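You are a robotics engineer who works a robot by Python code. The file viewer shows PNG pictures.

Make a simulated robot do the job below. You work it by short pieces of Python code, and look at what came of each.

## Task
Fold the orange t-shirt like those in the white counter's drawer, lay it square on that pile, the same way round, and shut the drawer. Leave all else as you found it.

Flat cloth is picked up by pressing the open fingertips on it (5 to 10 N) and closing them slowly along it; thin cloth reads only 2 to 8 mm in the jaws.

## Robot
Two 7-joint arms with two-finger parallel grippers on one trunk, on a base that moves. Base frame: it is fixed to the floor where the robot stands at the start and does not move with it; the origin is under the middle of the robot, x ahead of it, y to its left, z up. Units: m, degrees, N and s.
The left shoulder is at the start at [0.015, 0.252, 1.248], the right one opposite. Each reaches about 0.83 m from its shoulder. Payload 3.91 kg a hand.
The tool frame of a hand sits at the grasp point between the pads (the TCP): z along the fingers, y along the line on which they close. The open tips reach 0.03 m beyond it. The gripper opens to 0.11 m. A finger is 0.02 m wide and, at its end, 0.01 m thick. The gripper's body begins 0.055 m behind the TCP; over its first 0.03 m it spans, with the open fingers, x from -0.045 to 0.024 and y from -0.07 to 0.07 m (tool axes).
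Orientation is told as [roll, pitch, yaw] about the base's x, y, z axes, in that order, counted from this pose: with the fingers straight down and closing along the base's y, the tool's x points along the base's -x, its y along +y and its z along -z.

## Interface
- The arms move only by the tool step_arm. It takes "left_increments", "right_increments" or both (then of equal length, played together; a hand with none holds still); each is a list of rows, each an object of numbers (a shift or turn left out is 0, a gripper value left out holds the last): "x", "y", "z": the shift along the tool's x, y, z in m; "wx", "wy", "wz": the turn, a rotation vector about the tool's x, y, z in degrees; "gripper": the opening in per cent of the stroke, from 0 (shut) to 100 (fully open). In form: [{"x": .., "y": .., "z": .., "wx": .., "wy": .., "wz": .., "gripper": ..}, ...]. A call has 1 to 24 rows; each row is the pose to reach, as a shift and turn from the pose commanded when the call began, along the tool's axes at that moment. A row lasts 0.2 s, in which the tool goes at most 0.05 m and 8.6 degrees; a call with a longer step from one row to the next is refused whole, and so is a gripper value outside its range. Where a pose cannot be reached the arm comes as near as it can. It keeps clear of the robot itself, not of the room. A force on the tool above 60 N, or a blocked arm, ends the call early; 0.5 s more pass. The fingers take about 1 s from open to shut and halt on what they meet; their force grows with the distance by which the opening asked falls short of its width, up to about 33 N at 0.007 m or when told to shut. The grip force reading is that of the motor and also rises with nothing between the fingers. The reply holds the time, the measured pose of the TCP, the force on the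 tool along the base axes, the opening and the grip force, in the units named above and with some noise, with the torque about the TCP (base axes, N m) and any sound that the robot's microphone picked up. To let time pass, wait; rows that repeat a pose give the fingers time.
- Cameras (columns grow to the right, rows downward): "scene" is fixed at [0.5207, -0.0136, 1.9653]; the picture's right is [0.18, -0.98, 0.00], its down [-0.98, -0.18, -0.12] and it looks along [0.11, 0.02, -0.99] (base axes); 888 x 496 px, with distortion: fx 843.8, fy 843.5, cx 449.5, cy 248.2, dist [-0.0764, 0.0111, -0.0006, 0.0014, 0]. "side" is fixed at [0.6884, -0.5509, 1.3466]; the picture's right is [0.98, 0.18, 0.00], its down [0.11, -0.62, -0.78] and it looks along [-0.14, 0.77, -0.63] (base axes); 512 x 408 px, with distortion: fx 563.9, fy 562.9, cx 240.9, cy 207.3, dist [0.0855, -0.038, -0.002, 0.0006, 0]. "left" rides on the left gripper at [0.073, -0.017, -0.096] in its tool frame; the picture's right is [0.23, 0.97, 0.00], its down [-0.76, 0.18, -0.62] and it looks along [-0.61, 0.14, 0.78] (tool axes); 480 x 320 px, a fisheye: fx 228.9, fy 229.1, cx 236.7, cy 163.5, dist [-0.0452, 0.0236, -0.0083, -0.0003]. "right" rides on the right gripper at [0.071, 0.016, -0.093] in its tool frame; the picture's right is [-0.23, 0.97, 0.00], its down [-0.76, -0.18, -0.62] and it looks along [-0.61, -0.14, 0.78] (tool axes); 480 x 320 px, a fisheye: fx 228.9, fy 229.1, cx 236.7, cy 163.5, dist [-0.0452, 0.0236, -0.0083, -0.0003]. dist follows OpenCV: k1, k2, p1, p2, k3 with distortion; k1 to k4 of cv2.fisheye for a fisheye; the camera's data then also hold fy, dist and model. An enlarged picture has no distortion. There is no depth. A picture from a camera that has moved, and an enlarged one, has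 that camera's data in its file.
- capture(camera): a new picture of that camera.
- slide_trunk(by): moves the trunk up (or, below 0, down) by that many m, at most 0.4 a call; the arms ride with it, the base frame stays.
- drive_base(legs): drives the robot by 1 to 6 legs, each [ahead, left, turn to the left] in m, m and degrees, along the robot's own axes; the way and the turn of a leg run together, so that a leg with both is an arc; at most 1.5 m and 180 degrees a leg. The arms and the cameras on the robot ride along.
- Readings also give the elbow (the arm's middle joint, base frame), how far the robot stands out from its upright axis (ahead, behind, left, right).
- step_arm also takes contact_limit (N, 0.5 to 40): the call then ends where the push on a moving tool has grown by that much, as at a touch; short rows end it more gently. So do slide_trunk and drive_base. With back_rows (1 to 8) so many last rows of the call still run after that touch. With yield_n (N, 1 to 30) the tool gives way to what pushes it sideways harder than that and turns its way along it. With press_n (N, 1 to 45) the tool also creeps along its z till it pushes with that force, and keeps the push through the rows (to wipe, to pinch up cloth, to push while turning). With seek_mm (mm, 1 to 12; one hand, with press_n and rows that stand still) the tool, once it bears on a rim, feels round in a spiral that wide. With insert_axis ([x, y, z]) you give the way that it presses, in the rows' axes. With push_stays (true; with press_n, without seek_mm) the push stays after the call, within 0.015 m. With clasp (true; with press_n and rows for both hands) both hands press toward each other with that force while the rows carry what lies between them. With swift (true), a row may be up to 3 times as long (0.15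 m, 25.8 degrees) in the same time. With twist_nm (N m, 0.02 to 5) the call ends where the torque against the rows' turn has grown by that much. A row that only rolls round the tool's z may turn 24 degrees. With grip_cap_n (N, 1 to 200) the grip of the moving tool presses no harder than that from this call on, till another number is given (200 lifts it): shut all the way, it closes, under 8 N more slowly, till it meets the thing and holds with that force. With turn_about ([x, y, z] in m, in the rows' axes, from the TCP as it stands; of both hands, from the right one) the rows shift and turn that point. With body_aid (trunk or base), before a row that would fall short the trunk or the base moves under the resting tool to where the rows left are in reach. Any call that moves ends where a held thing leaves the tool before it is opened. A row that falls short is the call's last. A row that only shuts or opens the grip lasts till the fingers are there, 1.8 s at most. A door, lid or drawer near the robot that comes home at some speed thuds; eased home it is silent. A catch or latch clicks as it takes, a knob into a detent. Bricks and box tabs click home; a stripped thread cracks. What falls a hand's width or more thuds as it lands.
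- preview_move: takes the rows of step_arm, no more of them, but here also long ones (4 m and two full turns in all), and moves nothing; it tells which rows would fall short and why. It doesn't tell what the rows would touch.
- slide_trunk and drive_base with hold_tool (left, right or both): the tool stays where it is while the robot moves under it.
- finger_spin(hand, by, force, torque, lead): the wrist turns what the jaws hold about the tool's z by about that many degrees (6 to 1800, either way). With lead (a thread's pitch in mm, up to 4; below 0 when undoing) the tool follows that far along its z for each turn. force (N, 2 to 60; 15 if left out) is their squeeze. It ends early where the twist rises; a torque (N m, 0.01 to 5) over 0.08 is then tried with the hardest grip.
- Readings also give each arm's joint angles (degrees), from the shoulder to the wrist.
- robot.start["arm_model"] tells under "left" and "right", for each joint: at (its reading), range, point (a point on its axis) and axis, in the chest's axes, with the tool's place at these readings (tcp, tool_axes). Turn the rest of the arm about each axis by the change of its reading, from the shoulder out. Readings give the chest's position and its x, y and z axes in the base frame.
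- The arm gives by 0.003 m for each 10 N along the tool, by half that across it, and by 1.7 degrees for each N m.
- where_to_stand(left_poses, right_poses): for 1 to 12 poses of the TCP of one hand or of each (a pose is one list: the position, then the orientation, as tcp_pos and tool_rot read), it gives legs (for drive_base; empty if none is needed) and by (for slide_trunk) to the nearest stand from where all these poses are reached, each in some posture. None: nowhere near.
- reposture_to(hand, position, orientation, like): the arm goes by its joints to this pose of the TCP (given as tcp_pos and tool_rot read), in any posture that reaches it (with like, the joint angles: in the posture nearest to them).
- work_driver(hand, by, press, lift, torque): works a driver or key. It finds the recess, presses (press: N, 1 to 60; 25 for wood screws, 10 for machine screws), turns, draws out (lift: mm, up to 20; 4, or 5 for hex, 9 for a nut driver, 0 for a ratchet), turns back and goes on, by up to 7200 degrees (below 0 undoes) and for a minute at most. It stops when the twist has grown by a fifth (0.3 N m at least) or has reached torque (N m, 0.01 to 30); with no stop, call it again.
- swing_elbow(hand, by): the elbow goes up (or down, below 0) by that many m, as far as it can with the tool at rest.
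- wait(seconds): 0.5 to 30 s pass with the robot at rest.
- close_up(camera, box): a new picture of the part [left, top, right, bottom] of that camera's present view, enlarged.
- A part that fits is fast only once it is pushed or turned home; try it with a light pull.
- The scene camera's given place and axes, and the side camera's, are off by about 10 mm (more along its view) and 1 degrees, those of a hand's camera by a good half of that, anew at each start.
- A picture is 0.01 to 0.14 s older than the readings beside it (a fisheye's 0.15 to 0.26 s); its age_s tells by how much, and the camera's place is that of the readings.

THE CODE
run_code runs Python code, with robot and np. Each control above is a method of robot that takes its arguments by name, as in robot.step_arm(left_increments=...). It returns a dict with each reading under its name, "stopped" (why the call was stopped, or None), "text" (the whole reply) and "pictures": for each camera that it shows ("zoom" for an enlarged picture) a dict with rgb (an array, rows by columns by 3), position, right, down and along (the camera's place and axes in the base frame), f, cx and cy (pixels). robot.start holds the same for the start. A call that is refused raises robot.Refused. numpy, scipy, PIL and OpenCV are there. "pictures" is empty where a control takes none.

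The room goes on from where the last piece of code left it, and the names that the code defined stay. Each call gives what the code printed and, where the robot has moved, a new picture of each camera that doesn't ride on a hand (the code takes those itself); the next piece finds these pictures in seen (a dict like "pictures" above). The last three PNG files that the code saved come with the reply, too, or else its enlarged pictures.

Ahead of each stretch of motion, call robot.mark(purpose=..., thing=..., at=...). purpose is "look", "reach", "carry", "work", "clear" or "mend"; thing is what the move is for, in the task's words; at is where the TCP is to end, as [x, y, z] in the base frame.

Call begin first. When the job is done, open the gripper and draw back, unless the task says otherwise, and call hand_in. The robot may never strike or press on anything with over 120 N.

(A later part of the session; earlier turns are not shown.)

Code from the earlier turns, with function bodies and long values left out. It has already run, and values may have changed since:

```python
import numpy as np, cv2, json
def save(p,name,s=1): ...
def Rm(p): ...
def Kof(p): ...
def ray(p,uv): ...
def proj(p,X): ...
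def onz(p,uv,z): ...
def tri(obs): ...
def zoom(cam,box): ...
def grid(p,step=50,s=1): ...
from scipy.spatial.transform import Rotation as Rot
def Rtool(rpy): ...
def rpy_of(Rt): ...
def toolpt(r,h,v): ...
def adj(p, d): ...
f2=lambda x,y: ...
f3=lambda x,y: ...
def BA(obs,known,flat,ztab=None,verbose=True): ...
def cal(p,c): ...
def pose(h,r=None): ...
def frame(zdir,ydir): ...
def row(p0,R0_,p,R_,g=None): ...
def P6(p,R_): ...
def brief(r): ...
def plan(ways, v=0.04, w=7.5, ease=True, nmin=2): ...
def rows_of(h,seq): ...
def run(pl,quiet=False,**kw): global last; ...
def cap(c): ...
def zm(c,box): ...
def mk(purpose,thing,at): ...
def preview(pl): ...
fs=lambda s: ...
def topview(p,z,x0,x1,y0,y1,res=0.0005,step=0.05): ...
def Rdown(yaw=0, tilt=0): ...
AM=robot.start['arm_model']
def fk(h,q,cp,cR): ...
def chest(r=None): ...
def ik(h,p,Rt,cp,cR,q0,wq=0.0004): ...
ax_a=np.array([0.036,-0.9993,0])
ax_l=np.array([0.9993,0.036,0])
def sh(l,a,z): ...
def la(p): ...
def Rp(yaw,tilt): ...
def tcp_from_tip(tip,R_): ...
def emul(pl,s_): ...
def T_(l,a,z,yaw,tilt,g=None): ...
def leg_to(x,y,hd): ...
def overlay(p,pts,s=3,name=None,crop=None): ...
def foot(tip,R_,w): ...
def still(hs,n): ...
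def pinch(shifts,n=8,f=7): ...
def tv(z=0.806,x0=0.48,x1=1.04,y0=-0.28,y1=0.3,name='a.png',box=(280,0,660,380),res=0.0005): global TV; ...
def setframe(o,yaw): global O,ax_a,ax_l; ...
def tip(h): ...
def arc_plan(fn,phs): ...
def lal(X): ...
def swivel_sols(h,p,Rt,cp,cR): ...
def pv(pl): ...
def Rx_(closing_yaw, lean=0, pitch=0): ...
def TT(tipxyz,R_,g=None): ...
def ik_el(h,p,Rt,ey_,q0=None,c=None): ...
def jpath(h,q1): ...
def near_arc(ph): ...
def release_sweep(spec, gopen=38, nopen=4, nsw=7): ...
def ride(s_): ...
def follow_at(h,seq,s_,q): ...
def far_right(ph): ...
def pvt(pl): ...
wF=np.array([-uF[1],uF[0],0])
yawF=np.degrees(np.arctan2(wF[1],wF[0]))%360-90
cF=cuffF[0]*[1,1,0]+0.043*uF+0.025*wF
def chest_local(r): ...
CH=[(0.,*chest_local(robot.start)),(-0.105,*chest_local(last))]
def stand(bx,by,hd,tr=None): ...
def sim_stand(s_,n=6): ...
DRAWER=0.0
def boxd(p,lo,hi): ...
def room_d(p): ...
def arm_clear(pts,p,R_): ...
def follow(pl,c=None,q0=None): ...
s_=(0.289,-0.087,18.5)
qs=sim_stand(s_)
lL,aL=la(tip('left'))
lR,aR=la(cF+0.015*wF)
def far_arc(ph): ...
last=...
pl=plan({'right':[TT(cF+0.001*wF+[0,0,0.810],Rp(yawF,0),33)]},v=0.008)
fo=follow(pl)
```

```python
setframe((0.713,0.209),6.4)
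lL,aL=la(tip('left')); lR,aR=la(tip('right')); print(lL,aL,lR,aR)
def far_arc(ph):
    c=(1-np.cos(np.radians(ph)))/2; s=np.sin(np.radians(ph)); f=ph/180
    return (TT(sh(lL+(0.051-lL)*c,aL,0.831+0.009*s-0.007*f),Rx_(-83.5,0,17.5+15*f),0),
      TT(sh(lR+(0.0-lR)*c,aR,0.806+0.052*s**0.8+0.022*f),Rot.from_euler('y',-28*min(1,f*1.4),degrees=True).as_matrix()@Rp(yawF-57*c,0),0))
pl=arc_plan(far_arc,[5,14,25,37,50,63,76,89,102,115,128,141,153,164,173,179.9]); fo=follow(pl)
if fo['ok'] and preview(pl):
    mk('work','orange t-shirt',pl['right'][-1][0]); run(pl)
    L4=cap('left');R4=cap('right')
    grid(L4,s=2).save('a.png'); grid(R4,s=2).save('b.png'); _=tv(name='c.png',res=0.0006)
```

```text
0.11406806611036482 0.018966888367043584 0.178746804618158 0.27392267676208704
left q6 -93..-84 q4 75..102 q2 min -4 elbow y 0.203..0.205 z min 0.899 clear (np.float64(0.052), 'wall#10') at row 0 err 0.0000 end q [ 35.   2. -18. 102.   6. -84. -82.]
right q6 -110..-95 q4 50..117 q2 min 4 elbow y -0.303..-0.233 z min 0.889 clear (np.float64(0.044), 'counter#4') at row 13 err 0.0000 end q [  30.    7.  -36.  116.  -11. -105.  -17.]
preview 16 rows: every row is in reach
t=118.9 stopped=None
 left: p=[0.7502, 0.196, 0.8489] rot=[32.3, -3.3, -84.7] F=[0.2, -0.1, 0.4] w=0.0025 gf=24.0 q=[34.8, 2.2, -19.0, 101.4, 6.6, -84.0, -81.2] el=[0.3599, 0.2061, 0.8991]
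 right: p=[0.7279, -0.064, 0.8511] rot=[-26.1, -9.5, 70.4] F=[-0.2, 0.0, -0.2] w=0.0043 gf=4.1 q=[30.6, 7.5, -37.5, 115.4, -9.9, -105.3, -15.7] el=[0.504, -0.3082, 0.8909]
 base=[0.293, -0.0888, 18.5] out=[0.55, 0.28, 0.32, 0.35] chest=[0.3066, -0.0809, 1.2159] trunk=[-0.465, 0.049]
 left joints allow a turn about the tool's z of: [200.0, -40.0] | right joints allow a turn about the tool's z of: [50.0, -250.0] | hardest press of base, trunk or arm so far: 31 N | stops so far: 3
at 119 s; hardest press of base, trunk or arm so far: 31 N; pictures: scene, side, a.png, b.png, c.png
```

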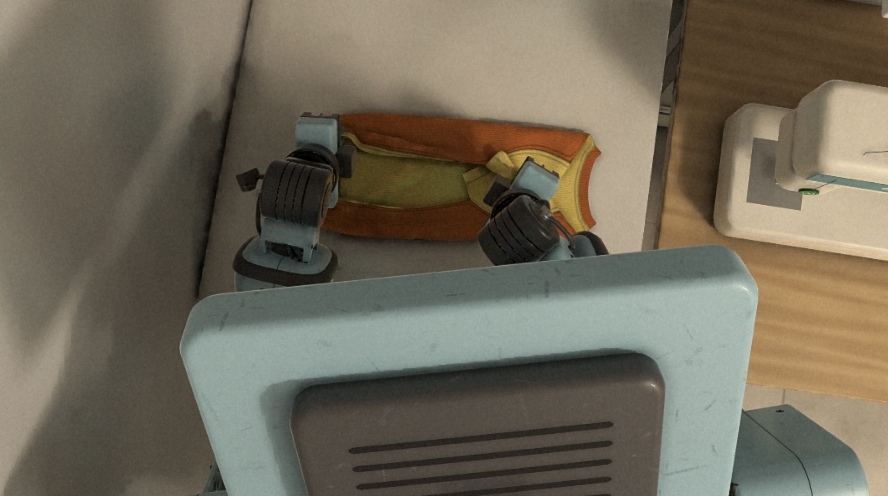

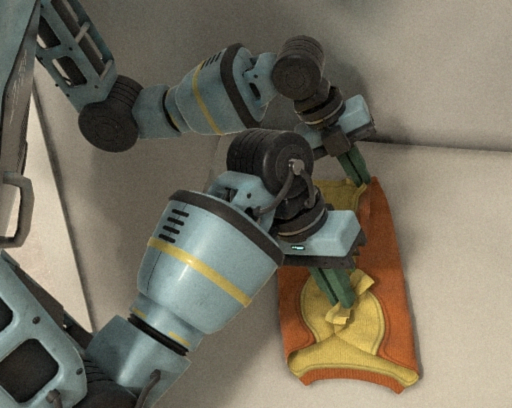

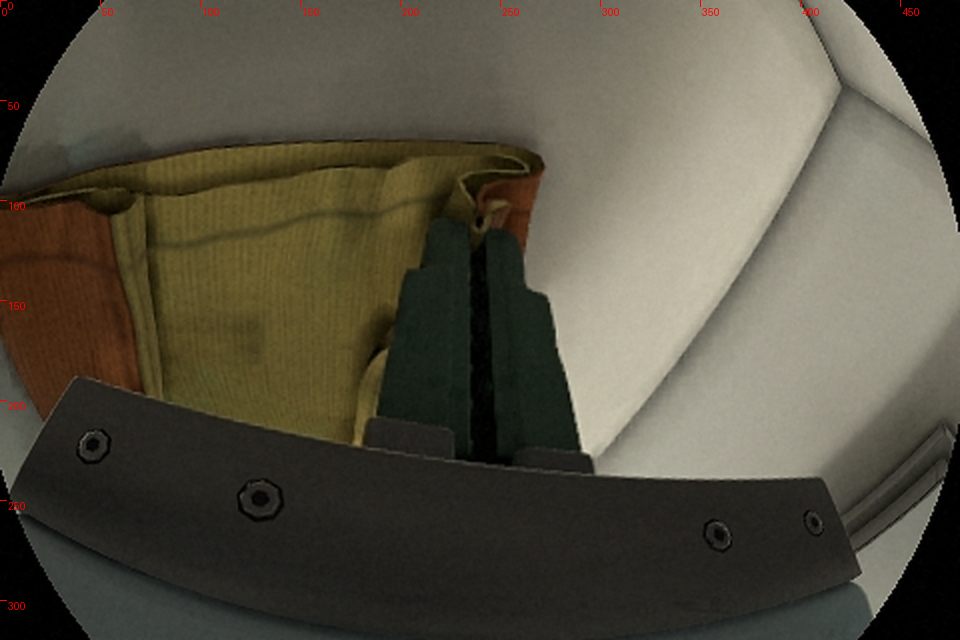

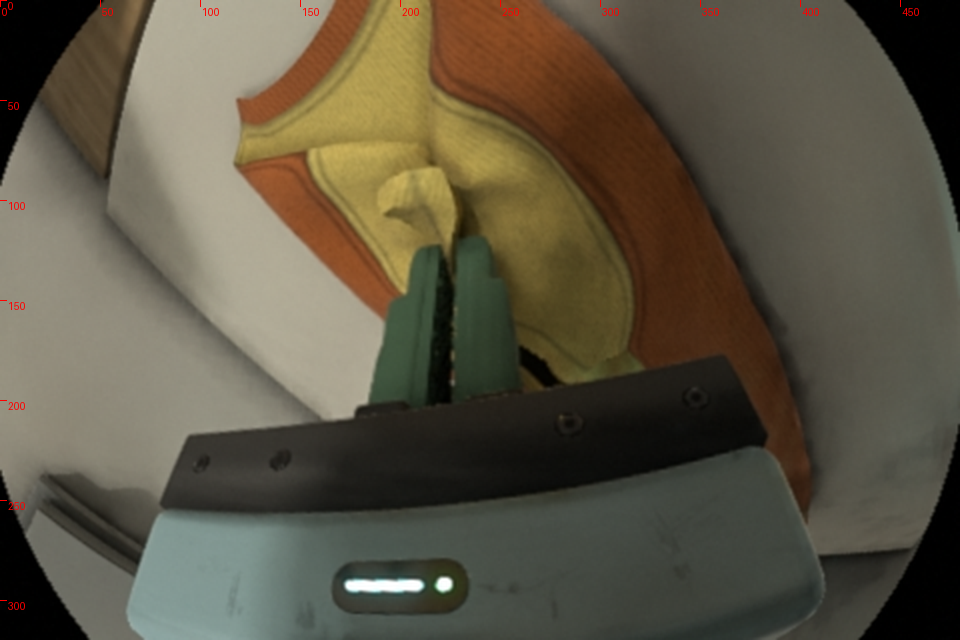

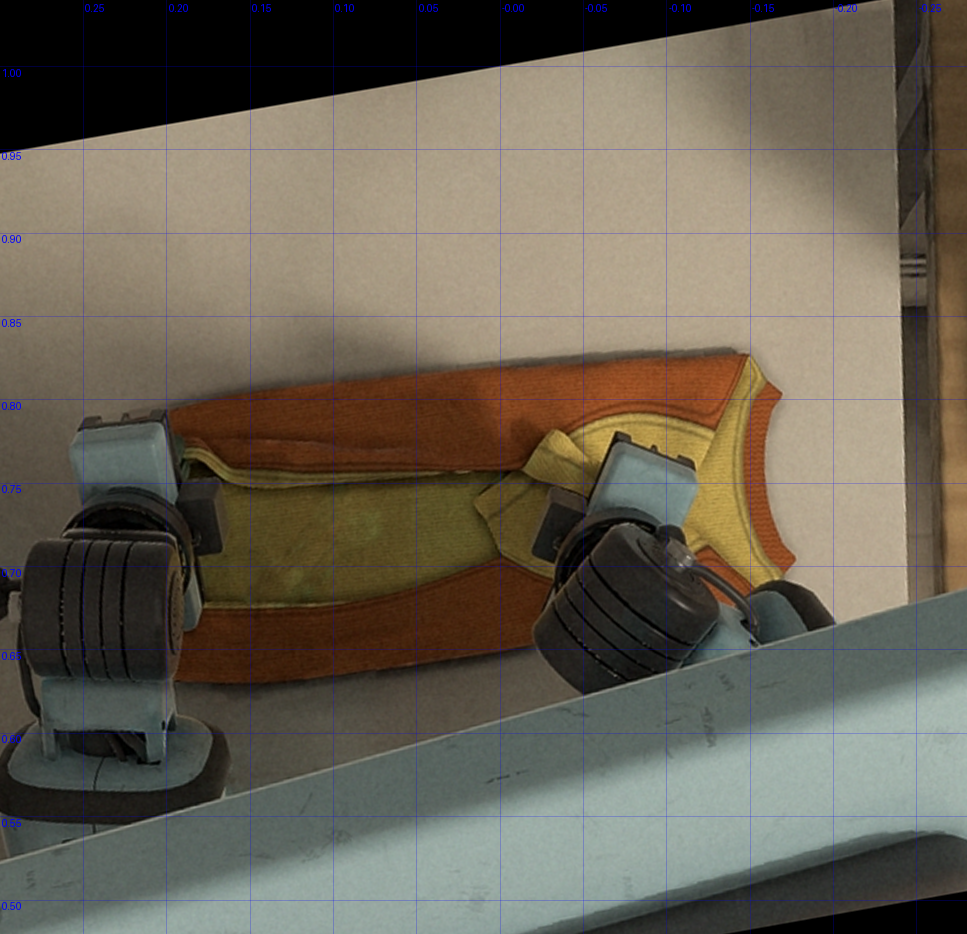

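```python
mk('work','orange t-shirt',pose('right')[0])
last=robot.slide_trunk(by=0.042,hold_tool='both'); brief(last)
CH.insert(0,(-(last['trunk travel left (down, up)'][1]-0.014),*chest_local(last))); print(CH[0])
pl=release_sweep({'left':(-1,0.028,0.823,0.035,24),'right':(1,0.045,0.827,0.035,14)},gopen=20,nopen=4,nsw=5); fo=follow(pl)
for h in pl: print(h,[ (rpy_of(R_).round(0).tolist(),(p+0.03*R_[:,2]).round(3).tolist()) for p,R_,g in pl[h][::3]])
```

```text
t=120.3 stopped=None
 left: p=[0.7502, 0.1954, 0.8489] rot=[32.2, -3.3, -84.7] F=[0.4, -0.1, 0.4] w=0.0025 gf=24.6 q=[28.3, 1.8, -19.2, 89.1, 7.4, -74.4, -82.3] el=[0.346, 0.1989, 0.949]
 right: p=[0.7278, -0.0639, 0.851] rot=[-26.1, -9.4, 70.5] F=[-0.1, -0.3, 0.2] w=0.0043 gf=4.3 q=[23.4, 8.1, -37.9, 104.6, -8.0, -96.0, -13.7] el=[0.486, -0.317, 0.9378]
 base=[0.2929, -0.0888, 18.5] out=[0.55, 0.28, 0.31, 0.35] chest=[0.2775, -0.091, 1.2568] trunk=[-0.507, 0.007]
 hardest press of base, trunk or arm so far: 31 N | stops so far: 3
(0.007, array([-0.0153,  0.0028,  1.2568]), np.float64(8.916796252990956))
left q6 -106..-76 q4 80..88 q2 min -1 elbow y 0.199..0.202 z min 0.951 clear (np.float64(0.057), 'wall#10') at row 0 err 0.0000 end q [  37.   -0.  -18.   88.   12. -106.  -81.]
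right q6 -109..-96 q4 105..112 q2 min 2 elbow y -0.316..-0.288 z min 0.933 clear (np.float64(0.068), 'counter#11') at row 0 err 0.0000 end q [  23.    2.  -35.  112.    1. -109.  -14.]
left [([30.0, -3.0, -85.0], [0.765, 0.195, 0.822]), ([25.0, -4.0, -84.0], [0.757, 0.194, 0.816]), ([15.0, -4.0, -84.0], [0.74, 0.192, 0.819]), ([8.0, -4.0, -83.0], [0.722, 0.19, 0.833])]
right [([-25.0, -9.0, 70.0], [0.741, -0.064, 0.824]), ([-22.0, -10.0, 70.0], [0.734, -0.061, 0.821]), ([-16.0, -10.0, 69.0], [0.709, -0.049, 0.823]), ([-12.0, -10.0, 68.0], [0.687, -0.04, 0.836])]
at 120 s; hardest press of base, trunk or arm so far: 31 N; pictures: scene, side
```

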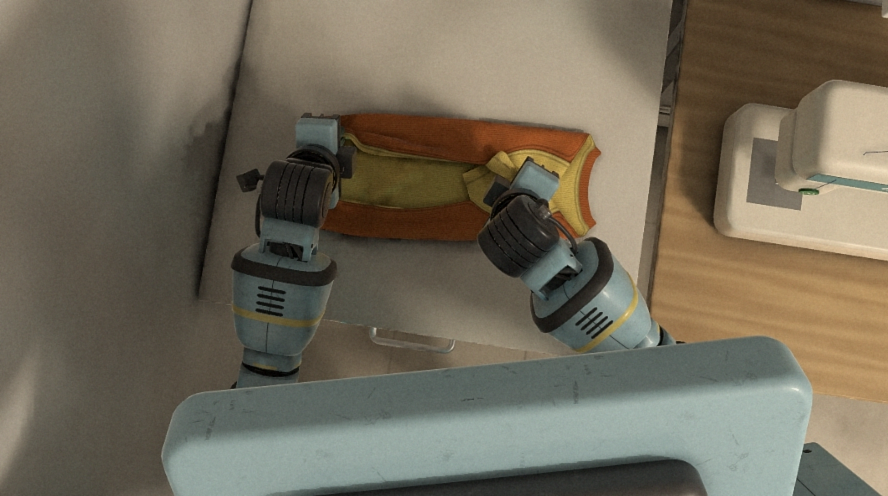

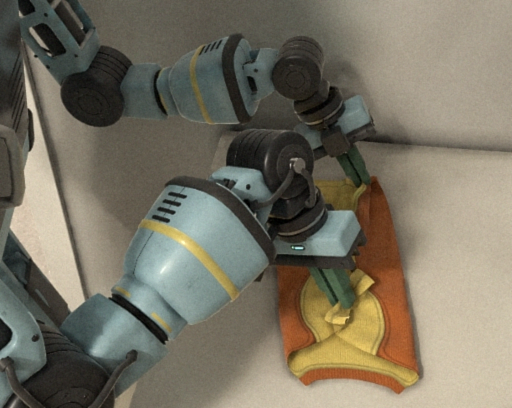

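```python
def release_sweep(spec,gopen=38,nopen=4,nsw=7,f0=0.9):
    pl={}
    for h,(sg,ln,zs,up,pit) in spec.items():
        p,R0_=pose(h); d=R0_[:,1]*sg; d=d*[1,1,0]; d/=np.linalg.norm(d); axp=np.cross(d,[0,0,1.])
        o0=tip(h)-sg*R0_[:,1]*(last[h+'_grip_width']/2+0.005); s=[]
        def at(o,g,f):
            R_=Rot.from_rotvec(axp*np.radians(pit*f)).as_matrix()@R0_
            return TT(o+sg*R_[:,1]*(max(g*0.0011,0.004)/2+0.005),R_,g)
        for i in range(nopen):
            f=(i+1)/nopen; o=o0.copy(); o[2]+=(zs-o0[2])*f; s.append(at(o,gopen*f,f0*f))
        for i in range(nsw):
            f=(i+1)/nsw; o=o0+d*ln*f; o[2]=zs; s.append(at(o,gopen,f0+(1-f0)*f))
        for dd,u_,ff in ((0.005,0.35,0.9),(0.008,0.8,0.6),(0.010,1.0,0.4)):
            o=o0+d*(ln+dd); o[2]=zs+up*u_; s.append(at(o,gopen,ff))
        pl[h]=s
    return pl
pl=release_sweep({'left':(-1,0.028,0.822,0.035,28),'right':(1,0.045,0.828,0.035,17)},gopen=20,nopen=4,nsw=5); fo=follow(pl)
if fo['ok'] and preview(pl):
    mk('work','orange t-shirt',pl['right'][-1][0]); run(pl)
    L4=cap('left');R4=cap('right')
    grid(L4,s=2).save('a.png'); grid(R4,s=2).save('b.png'); _=tv(name='c.png',res=0.0006)
```

```text
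left q6 -102..-81 q4 70..97 q2 min -2 elbow y 0.199..0.201 z min 0.951 clear (np.float64(0.054), 'wall#10') at row 3 err 0.0000 end q [ 29.   2. -19.  97.   9. -94. -81.]
right q6 -107..-97 q4 103..112 q2 min 3 elbow y -0.315..-0.294 z min 0.934 clear (np.float64(0.073), 'counter#11') at row 0 err 0.0000 end q [  22.    4.  -40.  112.   -6. -107.  -12.]
preview 12 rows: every row is in reach
t=123.4 stopped=None
 left: p=[0.7077, 0.1898, 0.8794] rot=[21.3, -3.6, -83.8] F=[0.2, 0.1, 0.1] w=0.022 gf=0.0 q=[28.7, 2.1, -18.8, 97.3, 9.3, -93.9, -80.6] el=[0.348, 0.2021, 0.9509]
 right: p=[0.673, -0.0392, 0.8863] rot=[-19.2, -10.1, 69.3] F=[-0.4, 0.1, -0.3] w=0.0223 gf=0.1 q=[22.3, 4.0, -39.6, 112.5, -5.6, -106.9, -11.6] el=[0.4721, -0.2961, 0.936]
 base=[0.293, -0.0888, 18.5] out=[0.52, 0.28, 0.31, 0.33] chest=[0.2773, -0.0912, 1.2573] trunk=[-0.507, 0.007]
 left joints allow a turn about the tool's z of: [170.0, -40.0] | right joints allow a turn about the tool's z of: [30.0, -250.0] | hardest press of base, trunk or arm so far: 31 N | stops so far: 3
at 123 s; hardest press of base, trunk or arm so far: 31 N; pictures: scene, side, a.png, b.png, c.png
```

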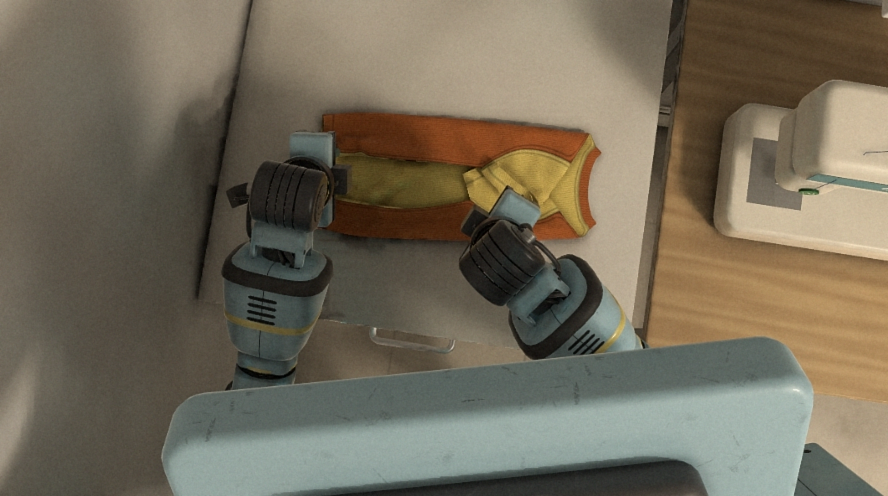

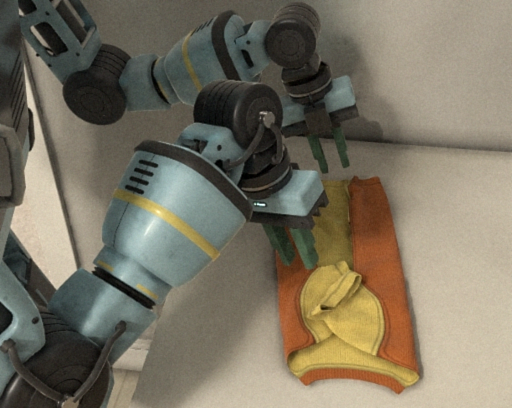

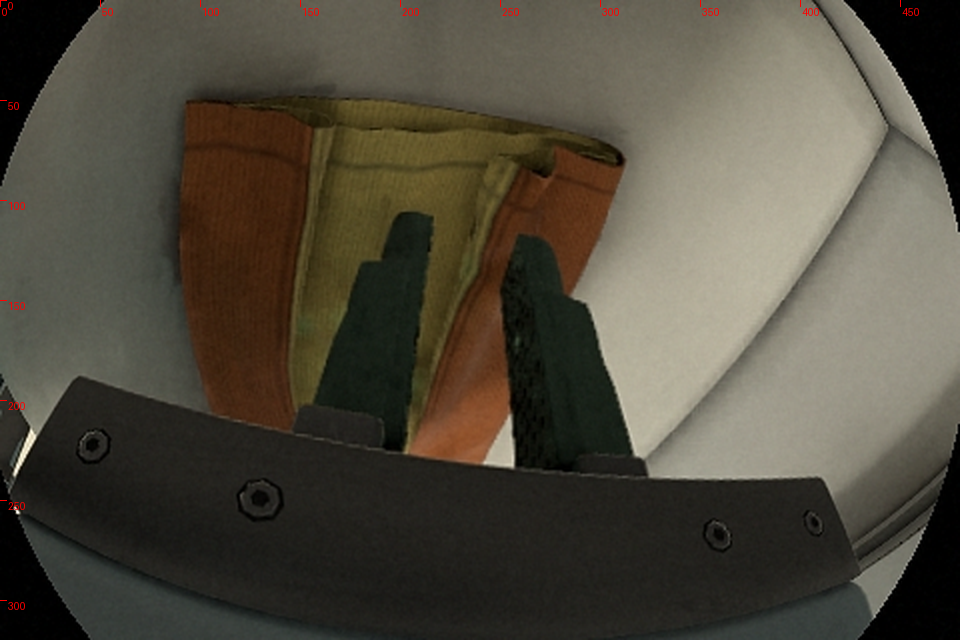

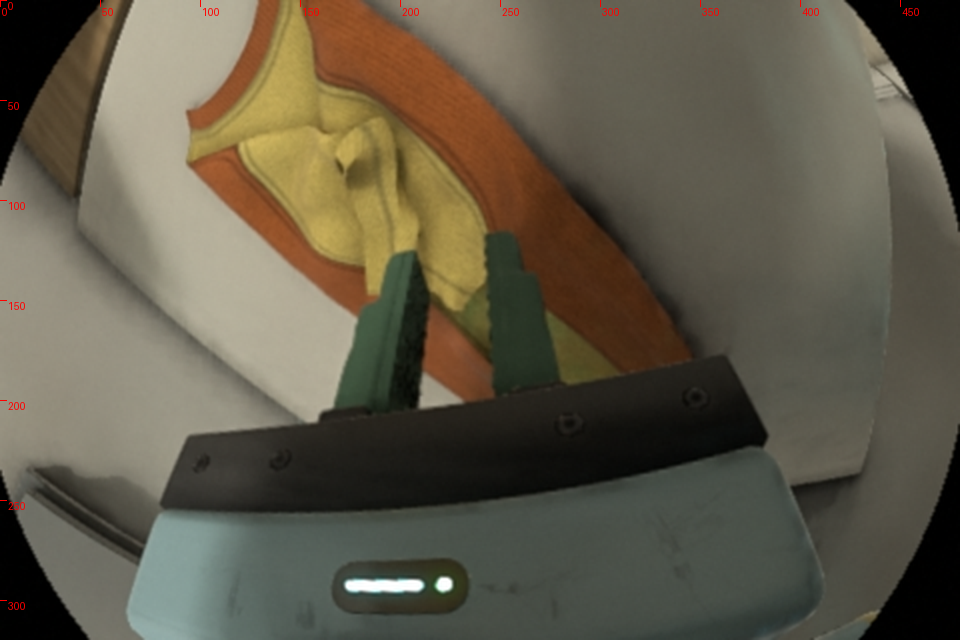

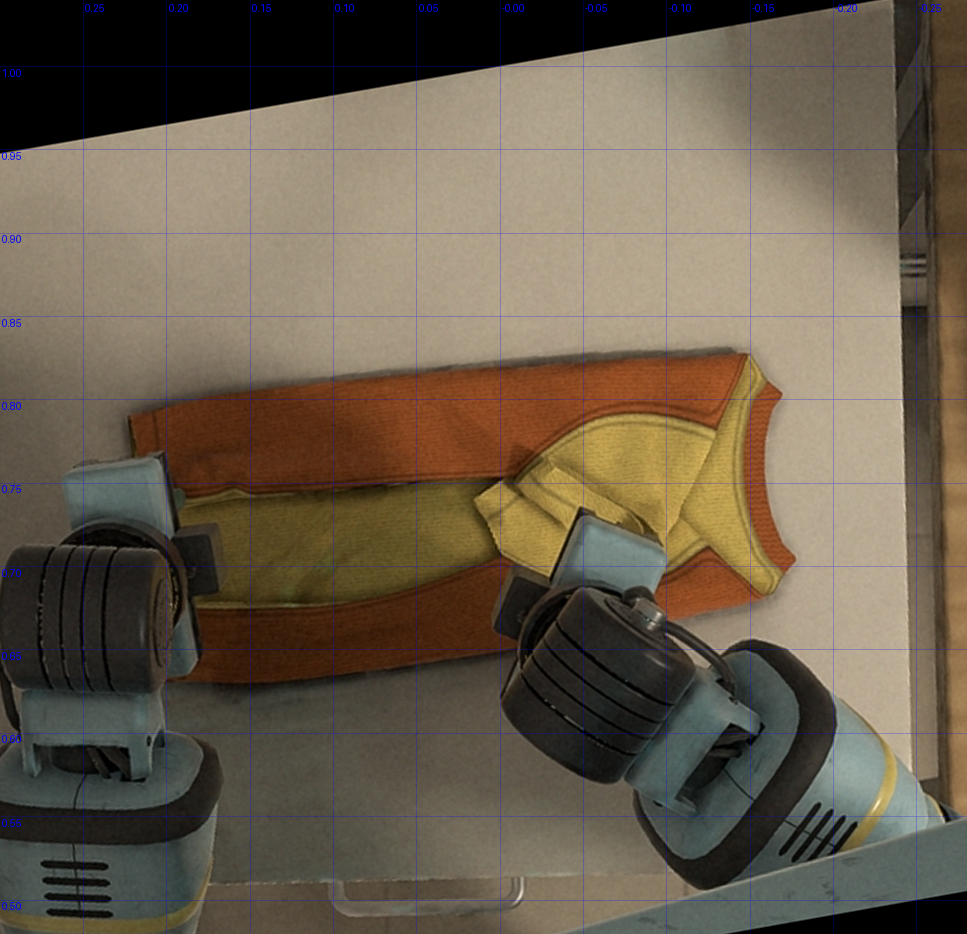

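```python
grid(zm('side',[270,240,430,400]),s=2).save('a.png')
setframe((0.712,0.213),6.2)
def Rh(yaw,lean,psi):
    # closing along the strip; lean: fingers point to the far side; psi: fingers point to the hem's side (+y)
    return Rot.from_rotvec(ax_l*np.radians(psi)).as_matrix()@Rot.from_rotvec(ax_a*np.radians(lean)).as_matrix()@Rp(yaw,0)
print(Rh(6.2,20,0)[:,2],Rh(6.2,0,20)[:,2])
def spheres(pts,p,R_):
    sp=[(pts[1]+(pts[3]-pts[1])*f,0.06) for f in (0,.3,.6,.85,1)]+[(pts[3]+(pts[5]-pts[3])*f,r) for f,r in ((.25,.05),(.5,.06),(.7,.066),(1,.052))]
    return sp+[(p+R_@np.array(v),r) for v,r in (((0,0,-.13),.045),((.075,0,-.098),.022),((0,.05,-.075),.027),((0,-.05,-.075),.027),((0,0,-.075),.027),((-.03,0,-.08),.024),((0,0,-.02),.018),((0,0,.02),.015))]
def mutual(a_,b_): return min((np.linalg.norm(c1-c2)-r1-r2,i,j) for i,(c1,r1) in enumerate(a_) for j,(c2,r2) in enumerate(b_))
def fold_poses(f,lamL,lamR,psiL,psiR,yR=186.2):
    c=(1-np.cos(np.pi*f))/2; s=np.sin(np.pi*f); a_=0.042+(0.325-0.042)*c; z_=0.808+0.105*s**0.8+0.028*f if f<1 else 0.836
    return TT(sh(-0.058,a_,z_),Rh(6.2,lamL,psiL*f),0),TT(sh(0.058,a_,z_),Rh(yR,lamR,psiR*f),0)
for s_ in [(0.293,-0.089,18.5),(0.29,-0.04,25),(0.28,-0.03,30),(0.28,-0.02,35)]:
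  for lamL,lamR in ((30,5),(35,15)):
    c=stand(*s_); print(s_,lamL,lamR)
    qL=ik_el('left',*fold_poses(0,lamL,lamR,0,0)[0][:2],0.19,[30,0,-20,90,0,-90,0],c)[0]; qR=ik_el('right',*fold_poses(0,lamL,lamR,0,0)[1][:2],-0.05,[60,-10,-30,40,20,-80,-140],c)[0]
    o=[]
    for f in np.linspace(0,1,9):
        A,B=fold_poses(f,lamL,lamR,10,25)
        qL,e1,_,p1=ik('left',A[0],A[1],*c,qL); qR,e2,_,p2=ik('right',B[0],B[1],*c,qR)
        o.append([qL[1],qL[3],qL[5],e1*1e3,qR[1],qR[3],qR[5],qR[6],e2*1e3,mutual(spheres(p1,A[0],A[1]),spheres(p2,B[0],B[1]))[0]*1e3,arm_clear(p1,A[0],A[1])[0]*1e3,arm_clear(p2,B[0],B[1])[0]*1e3])
    print(np.array(o)[::2].round(0).astype(int))
```

```text
[ 0.34    0.0369 -0.9397] [-0.0369  0.34   -0.9397]
(0.293, -0.089, 18.5) 30 5
[[   6  109  -80    0  -23   18  -66 -122   15   55   57   84]
 [   0  118  -98    0   -3   54  -76 -110    0   58  114  124]
 [ -11  112 -104    0   20   83  -75 -105    0   59  124   19]
 [ -21   95 -100    0   39   96  -67 -112    0   60  124    2]
 [ -23   78  -90    0   45   91  -53 -123    0   61   84  -38]]
(0.293, -0.089, 18.5) 35 15
[[   7  111  -74    0  -23   23  -65 -114    4   48   46   80]
 [   1  120  -92    0   -1   64  -76  -99    0   50  115  106]
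 [ -10  114  -99    0   22   91  -75  -96    0   50  124   11]
 [ -20   98  -95    0   41  104  -65 -101    0   52  124    2]
 [ -23   80  -85    0   47   99  -48 -108    0   53   73  -15]]
(0.29, -0.04, 25) 30 5
[[  -2  103  -80    0  -23   48  -89 -140    0   28   57   84]
 [  -9  110  -96    0  -20   76 -106 -148    0    8   81  151]
 [ -20  102 -100    0  -23   98 -115 -169    1  -39   81  139]
 [ -23   83 -101    0    6  106 -115 -152    0  -19   81   93]
 [ -23   69  -88   12    8  100 -103 -162    0   -9   81   50]]
(0.29, -0.04, 25) 35 15
[[  -1  105  -74    0  -23   58  -85 -139    0   18   46   80]
 [  -8  113  -90    0  -21   84 -100 -148    0    1   81  135]
 [ -19  104  -95    0  -14  105 -110 -158    0  -34   81  107]
 [ -23   85  -97    0   -8  114 -110 -167    0  -43   81   86]
 [ -23   70  -87    8   -3  107  -98 -172    0  -41   73   78]]
(0.28, -0.03, 30) 30 5
[[  -5   97  -78    0  -17   58  -93 -140    0   25   57   84]
 [ -12  104  -94    0  -14   83 -109 -147    0    5   80  138]
 [ -23   95  -98    0  -22  103 -115 -172    4  -50   80  133]
 [ -23   78  -93    5   12  109 -115 -150    0  -16   80   90]
 [ -23   71  -83   29   13  103 -102 -161    0   -6   80   48]]
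(0.28, -0.03, 30) 35 15
[[  -4   99  -73    0  -20   67  -88 -142    0    9   46   80]
 [ -11  106  -88    0  -19   90 -102 -151    0   -8   80  126]
 [ -22   98  -93    0  -13  110 -111 -161    0  -41   80  102]
 [ -23   79  -94    1   -7  117 -112 -170    0  -52   80   83]
 [ -23   71  -82   25   -1  110  -99 -172    0  -43   73   75]]
(0.28, -0.02, 35) 30 5
[[  -8   92  -77    0  -12   68  -98 -140    0   25   57   84]
 [ -15  100  -93    0   -9   91 -113 -145    0    0   81  121]
 [ -23   91  -98    0  -19  109 -115 -172   10  -55   81  117]
 [ -23   81  -89   20   16  114 -115 -147    0  -13   81   87]
 [ -23   73  -79   42   16  107 -102 -159    0   -3   81   46]]
(0.28, -0.02, 35) 35 15
[[  -6   95  -72    0  -16   76  -91 -142    0    9   46   80]
 [ -13  102  -87    0  -14   97 -105 -150    0  -14   81  109]
 [ -23   94  -93    0   -9  116 -114 -159    0  -46   81   89]
 [ -23   82  -89   16   -1  122 -113 -165    0  -50   81   71]
 [ -23   73  -78   38    0  114 -100 -172    0  -45   73   71]]
at 123 s; hardest press of base, trunk or arm so far: 31 N; pictures: a.png
```

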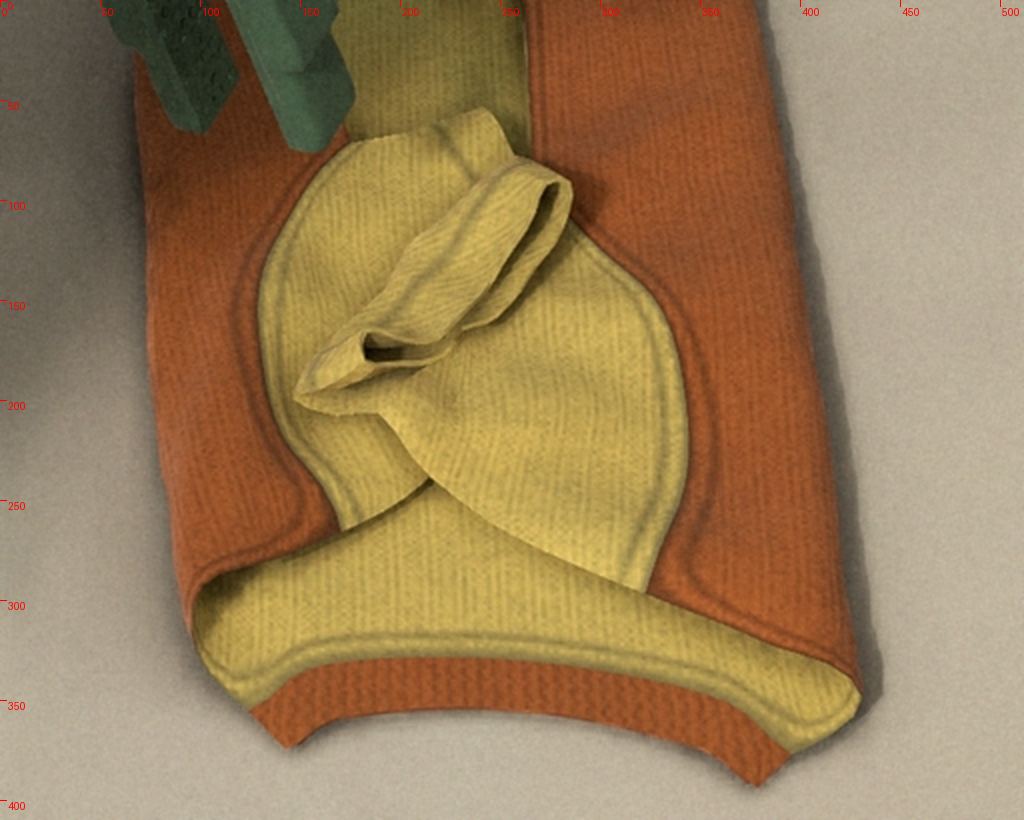

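```python
import time
_AX={h:np.array([np.array(a)/np.linalg.norm(a) for a in AM[h]['axis']]) for h in AM}; _PT={h:np.array(AM[h]['point']) for h in AM}; _AT={h:np.array(AM[h]['at']) for h in AM}
_TC={h:np.array(AM[h]['tcp']) for h in AM}; _TA={h:Rot.from_matrix(np.array(AM[h]['tool_axes']).T).as_matrix() for h in AM}; _RG={h:np.array(AM[h]['range']) for h in AM}
def fk2(h,q,cp,cR):
    Rr=cR.copy(); tr=cp.copy(); pts=np.zeros((7,3)); axs=np.zeros((7,3)); Rs=Rot.from_rotvec(_AX[h]*np.radians(q-_AT[h])[:,None]).as_matrix()
    for i in range(7):
        pt=_PT[h][i]; pts[i]=Rr@pt+tr; axs[i]=Rr@_AX[h][i]; tr=tr+Rr@(pt-Rs[i]@pt); Rr=Rr@Rs[i]
    return Rr@_TC[h]+tr,Rr@_TA[h],pts,axs
def ik2(h,p,Rt,cp,cR,q,it=25,ez_=None):
    q=np.array(q,float)
    for k in range(it):
        pp,RR,pts,axs=fk2(h,q,cp,cR); e=np.r_[p-pp,0.2*Rot.from_matrix(Rt@RR.T).as_rotvec()]
        J=np.r_[np.cross(axs,pp-pts).T,0.2*axs.T]
        if ez_ is not None:
            je=np.cross(axs,pts[3]-pts)[:,ez_[0]]; je[3:]=0; J=np.r_[J,0.3*je[None]]; e=np.r_[e,0.3*(ez_[1]-pts[3][ez_[0]])]
        if np.linalg.norm(e)<2e-4: break
        dq=J.T@np.linalg.solve(J@J.T+1e-4*np.eye(len(e)),e); m=abs(dq).max(); dq*=min(1,0.3/m)
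        q=np.clip(q+np.degrees(dq),_RG[h][:,0],_RG[h][:,1])
    return q,np.linalg.norm(e[:6]),pts
def evalfold(s_,lamL,lamR,psiL,psiR,eyL,ezR,yR,verbose=False):
    c=stand(*s_); A,B=fold_poses(0,lamL,lamR,0,0,yR)
    qL=ik2('left',A[0],A[1],*c,[30,0,-20,90,0,-90,0],60,(1,eyL))[0]; qR=ik2('right',B[0],B[1],*c,[70,-10,-50,45,30,-80,-130 if yR>90 else 50],60,(2,ezR))[0]; q0=(qL,qR)
    o=[]
    for f in np.linspace(0,1,11):
        A,B=fold_poses(f,lamL,lamR,psiL,psiR,yR)
        qL,e1,p1=ik2('left',A[0],A[1],*c,qL); qR,e2,p2=ik2('right',B[0],B[1],*c,qR)
        lim=min(np.minimum(q-_RG[h][:,0],_RG[h][:,1]-q).min() for h,q in (('left',qL),('right',qR)))
        o.append([qL[1],qL[3],qL[5],e1*1e3,qR[1],qR[3],qR[5],qR[6],e2*1e3,lim,mutual(spheres(p1,A[0],A[1]),spheres(p2,B[0],B[1]))[0]*1e3,arm_clear(p1,A[0],A[1])[0]*1e3,arm_clear(p2,B[0],B[1])[0]*1e3])
    o=np.array(o)
    if verbose: print(o[::2].round(0).astype(int))
    return min(o[:,9].min()*5,(min(o[:,1].min(),o[:,5].min())-20)*2,o[:,10].min(),o[:,11].min(),o[:,12].min())-10*max(o[:,3].max(),o[:,8].max()),q0
rng=np.random.default_rng(0); t0=time.time(); resu=[]
lo=np.array([0.24,-0.10,8,20,0,-15,0,0.16,1.02]); hi=np.array([0.29,-0.0,28,42,22,15,25,0.26,1.2])
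mu=(lo+hi)/2; sd=(hi-lo)/3
for gen in range(6):
    batch=[]
    for i in range(70):
        v=np.clip(rng.normal(mu,sd),lo,hi); batch.append((evalfold(tuple(v[:3]),*v[3:],186.2)[0],v))
    resu+=batch; resu.sort(key=lambda t:-t[0]); top=np.array([t[1] for t in resu[:14]]); mu=top.mean(0); sd=top.std(0)*1.2+(hi-lo)*0.02
    if time.time()-t0>80: break
print(time.time()-t0)
for sc,v in resu[:6]: print(round(sc,1),v.round(3))
v=resu[0][1]; print(evalfold(tuple(v[:3]),*v[3:],186.2,True))
```

```text
17.925753831863403
28.4 [  0.29   -0.077  22.569  37.848  22.    -11.997   0.      0.23    1.151]
23.1 [  0.282  -0.062  22.221  42.     15.232 -11.325   7.338   0.245   1.175]
22.2 [  0.29   -0.085  27.309  32.421   7.41  -14.512  19.935   0.218   1.079]
19.3 [  0.283  -0.075  24.083  41.155  20.812 -12.772   0.      0.216   1.152]
19.2 [  0.287  -0.067  22.531  42.     11.985 -11.521   7.104   0.256   1.068]
18.9 [  0.282  -0.06   17.952  42.     19.179 -10.79    1.866   0.235   1.165]
[[ 12 108 -70   0 -12  46 -60 -91   0  11  40  39  73]
 [  8 117 -84   0  -2  67 -67 -84   0  21  40  61 127]
 [ -1 117 -91   0  11  87 -69 -79   0  22  40 107 132]
 [-10 110 -90   0  25 102 -67 -78   0  13  41 114 108]
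 [-16  99 -83   0  35 108 -63 -78   0   7  42 114  77]
 [-16  88 -71   0  37 104 -58 -76   0   7  43  66  35]]
(np.float64(28.41987253638873), (array([ 14.8973,  11.9595, -35.8501, 107.6028,  -0.8433, -70.1238,  23.3571]), array([  82.1608,  -12.172 , -115.8276,   45.9215,   68.4591,  -60.3189,  -90.6431])))
at 123 s; hardest press of base, trunk or arm so far: 31 N; pictures: none, as the robot has not moved
```

```python
Zc=zm('side',[270,240,430,400]); c2=fs(2)
for zz_ in (0.82,0.83,0.84): print(zz_,lal(onz(Zc,[c2(570,183),c2(367,337),c2(295,397),c2(465,328),c2(520,158)],zz_)))
Rb=Rot.from_euler('y',-17,degrees=True).as_matrix()@Rp(66,0)
st_=sh(0.036,0.283,0); dr=-0.87*ax_l-0.5*ax_a
pl=plan({'right':[TT(st_+0.03*dr+[0,0,0.86],Rb,8),TT(st_-0.004*dr+[0,0,0.845],Rb,0),TT(st_+[0,0,0.823],Rb,0)]},v=0.022,w=5)
pl['right']+=[TT(st_+dr*0.085*(i+1)/8+[0,0,0.823+0.002*(i+1)/8],Rb,0) for i in range(8)]+[TT(st_+dr*(0.085+d_)+[0,0,z_],Rb,0) for d_,z_ in ((0.006,0.834),(0.008,0.85))]
fo=follow(pl)
if fo['ok'] and preview(pl):
    mk('work','orange t-shirt',pl['right'][-1][0]); run(pl)
    grid(zm('side',[270,240,430,400]),s=2).save('a.png'); _=tv(name='c.png',res=0.0006)
```

```text
0.82 [[0.024, 0.227], [-0.03, 0.283], [-0.048, 0.303], [-0.006, 0.278], [0.012, 0.219]]
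0.83 [[0.022, 0.237], [-0.031, 0.292], [-0.049, 0.311], [-0.008, 0.287], [0.01, 0.229]]
0.84 [[0.019, 0.247], [-0.033, 0.301], [-0.05, 0.32], [-0.01, 0.296], [0.008, 0.24]]
right q6 -109..-99 q4 94..111 q2 min 0 elbow y -0.293..-0.272 z min 0.938 clear (np.float64(0.081), 'counter#11') at row 7 err 0.0000 end q [  25.    0.  -38.  106.   -4. -109.  -12.]
preview 18 rows: every row is in reach
t=127.4 stopped=None
 left: p=[0.7077, 0.1898, 0.8796] rot=[21.2, -3.6, -83.8] F=[0.1, 0.1, 0.1] w=0.022 gf=0.1 q=[28.8, 2.1, -18.8, 97.3, 9.4, -93.9, -80.6] el=[0.348, 0.2011, 0.9512]
 right: p=[0.6839, -0.027, 0.8789] rot=[-15.6, -7.0, 66.7] F=[-0.3, 0.4, -0.2] w=0.0 gf=26.1 q=[25.2, 0.5, -37.5, 105.8, -3.8, -108.8, -11.6] el=[0.4819, -0.2721, 0.942]
 base=[0.293, -0.0888, 18.5] out=[0.52, 0.28, 0.31, 0.32] chest=[0.277, -0.091, 1.2573] trunk=[-0.507, 0.007]
 right joints allow a turn about the tool's z of: [20.0, -240.0] | hardest press of base, trunk or arm so far: 31 N | stops so far: 3
at 127 s; hardest press of base, trunk or arm so far: 31 N; pictures: scene, side, a.png, c.png
```

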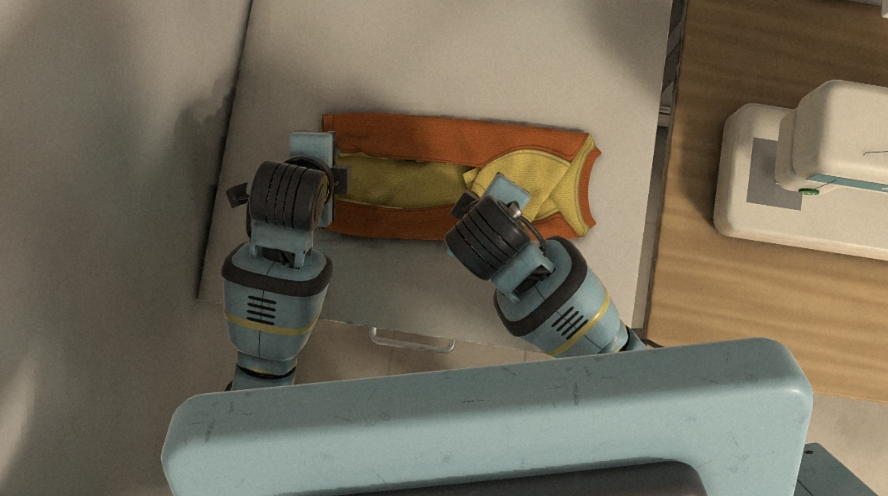

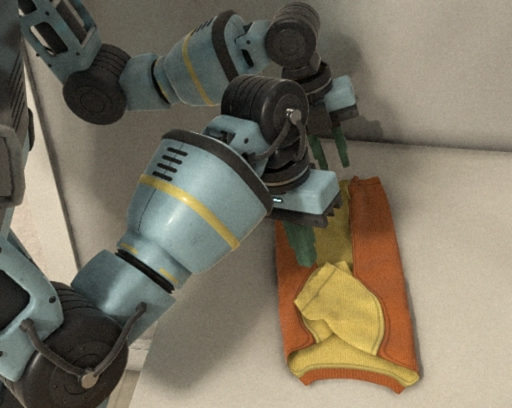

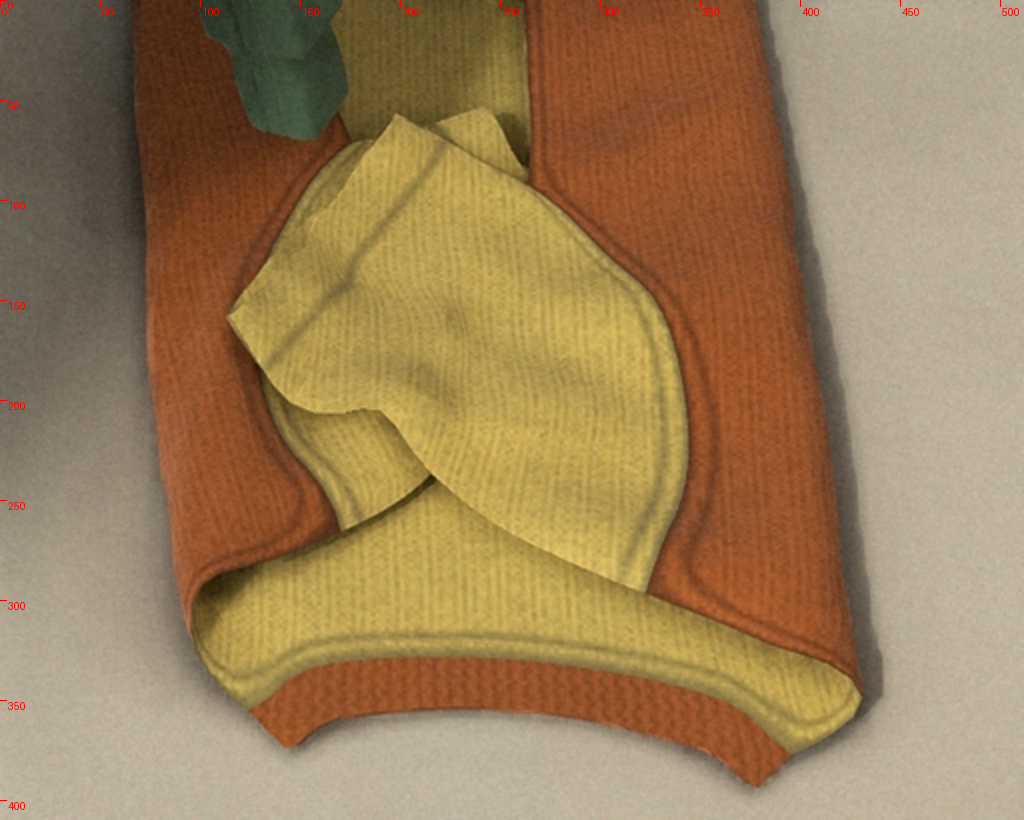

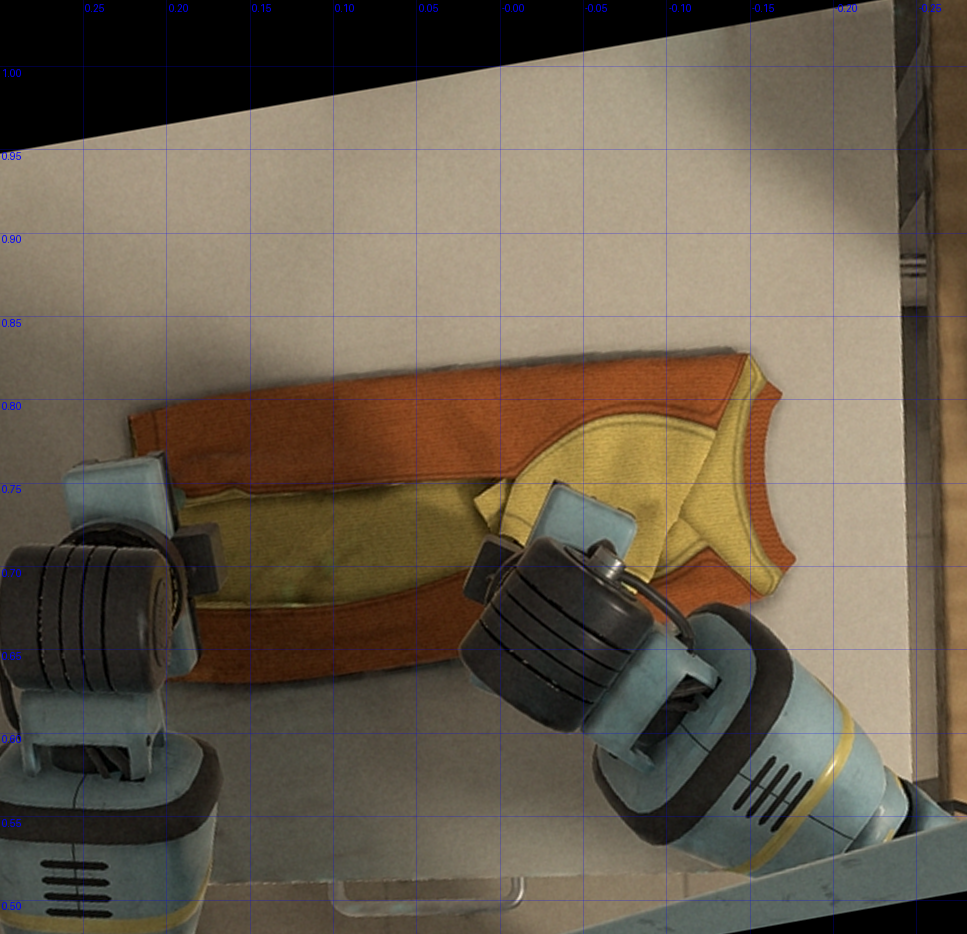

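```python
print({h:np.array(AM[h]['range']).tolist() for h in ('left','right')})
tv(name='a.png'); grid(cap('side'),s=2).save('b.png')
```

```text
{'left': [[-66.0, 170.0], [-23.0, 147.0], [-147.0, 147.0], [2.0, 144.0], [-164.0, 164.0], [-115.0, 115.0], [-172.0, 172.0]], 'right': [[-66.0, 170.0], [-23.0, 147.0], [-147.0, 147.0], [2.0, 144.0], [-164.0, 164.0], [-115.0, 115.0], [-172.0, 172.0]]}
at 127 s; hardest press of base, trunk or arm so far: 31 N; pictures: a.png, b.png
```

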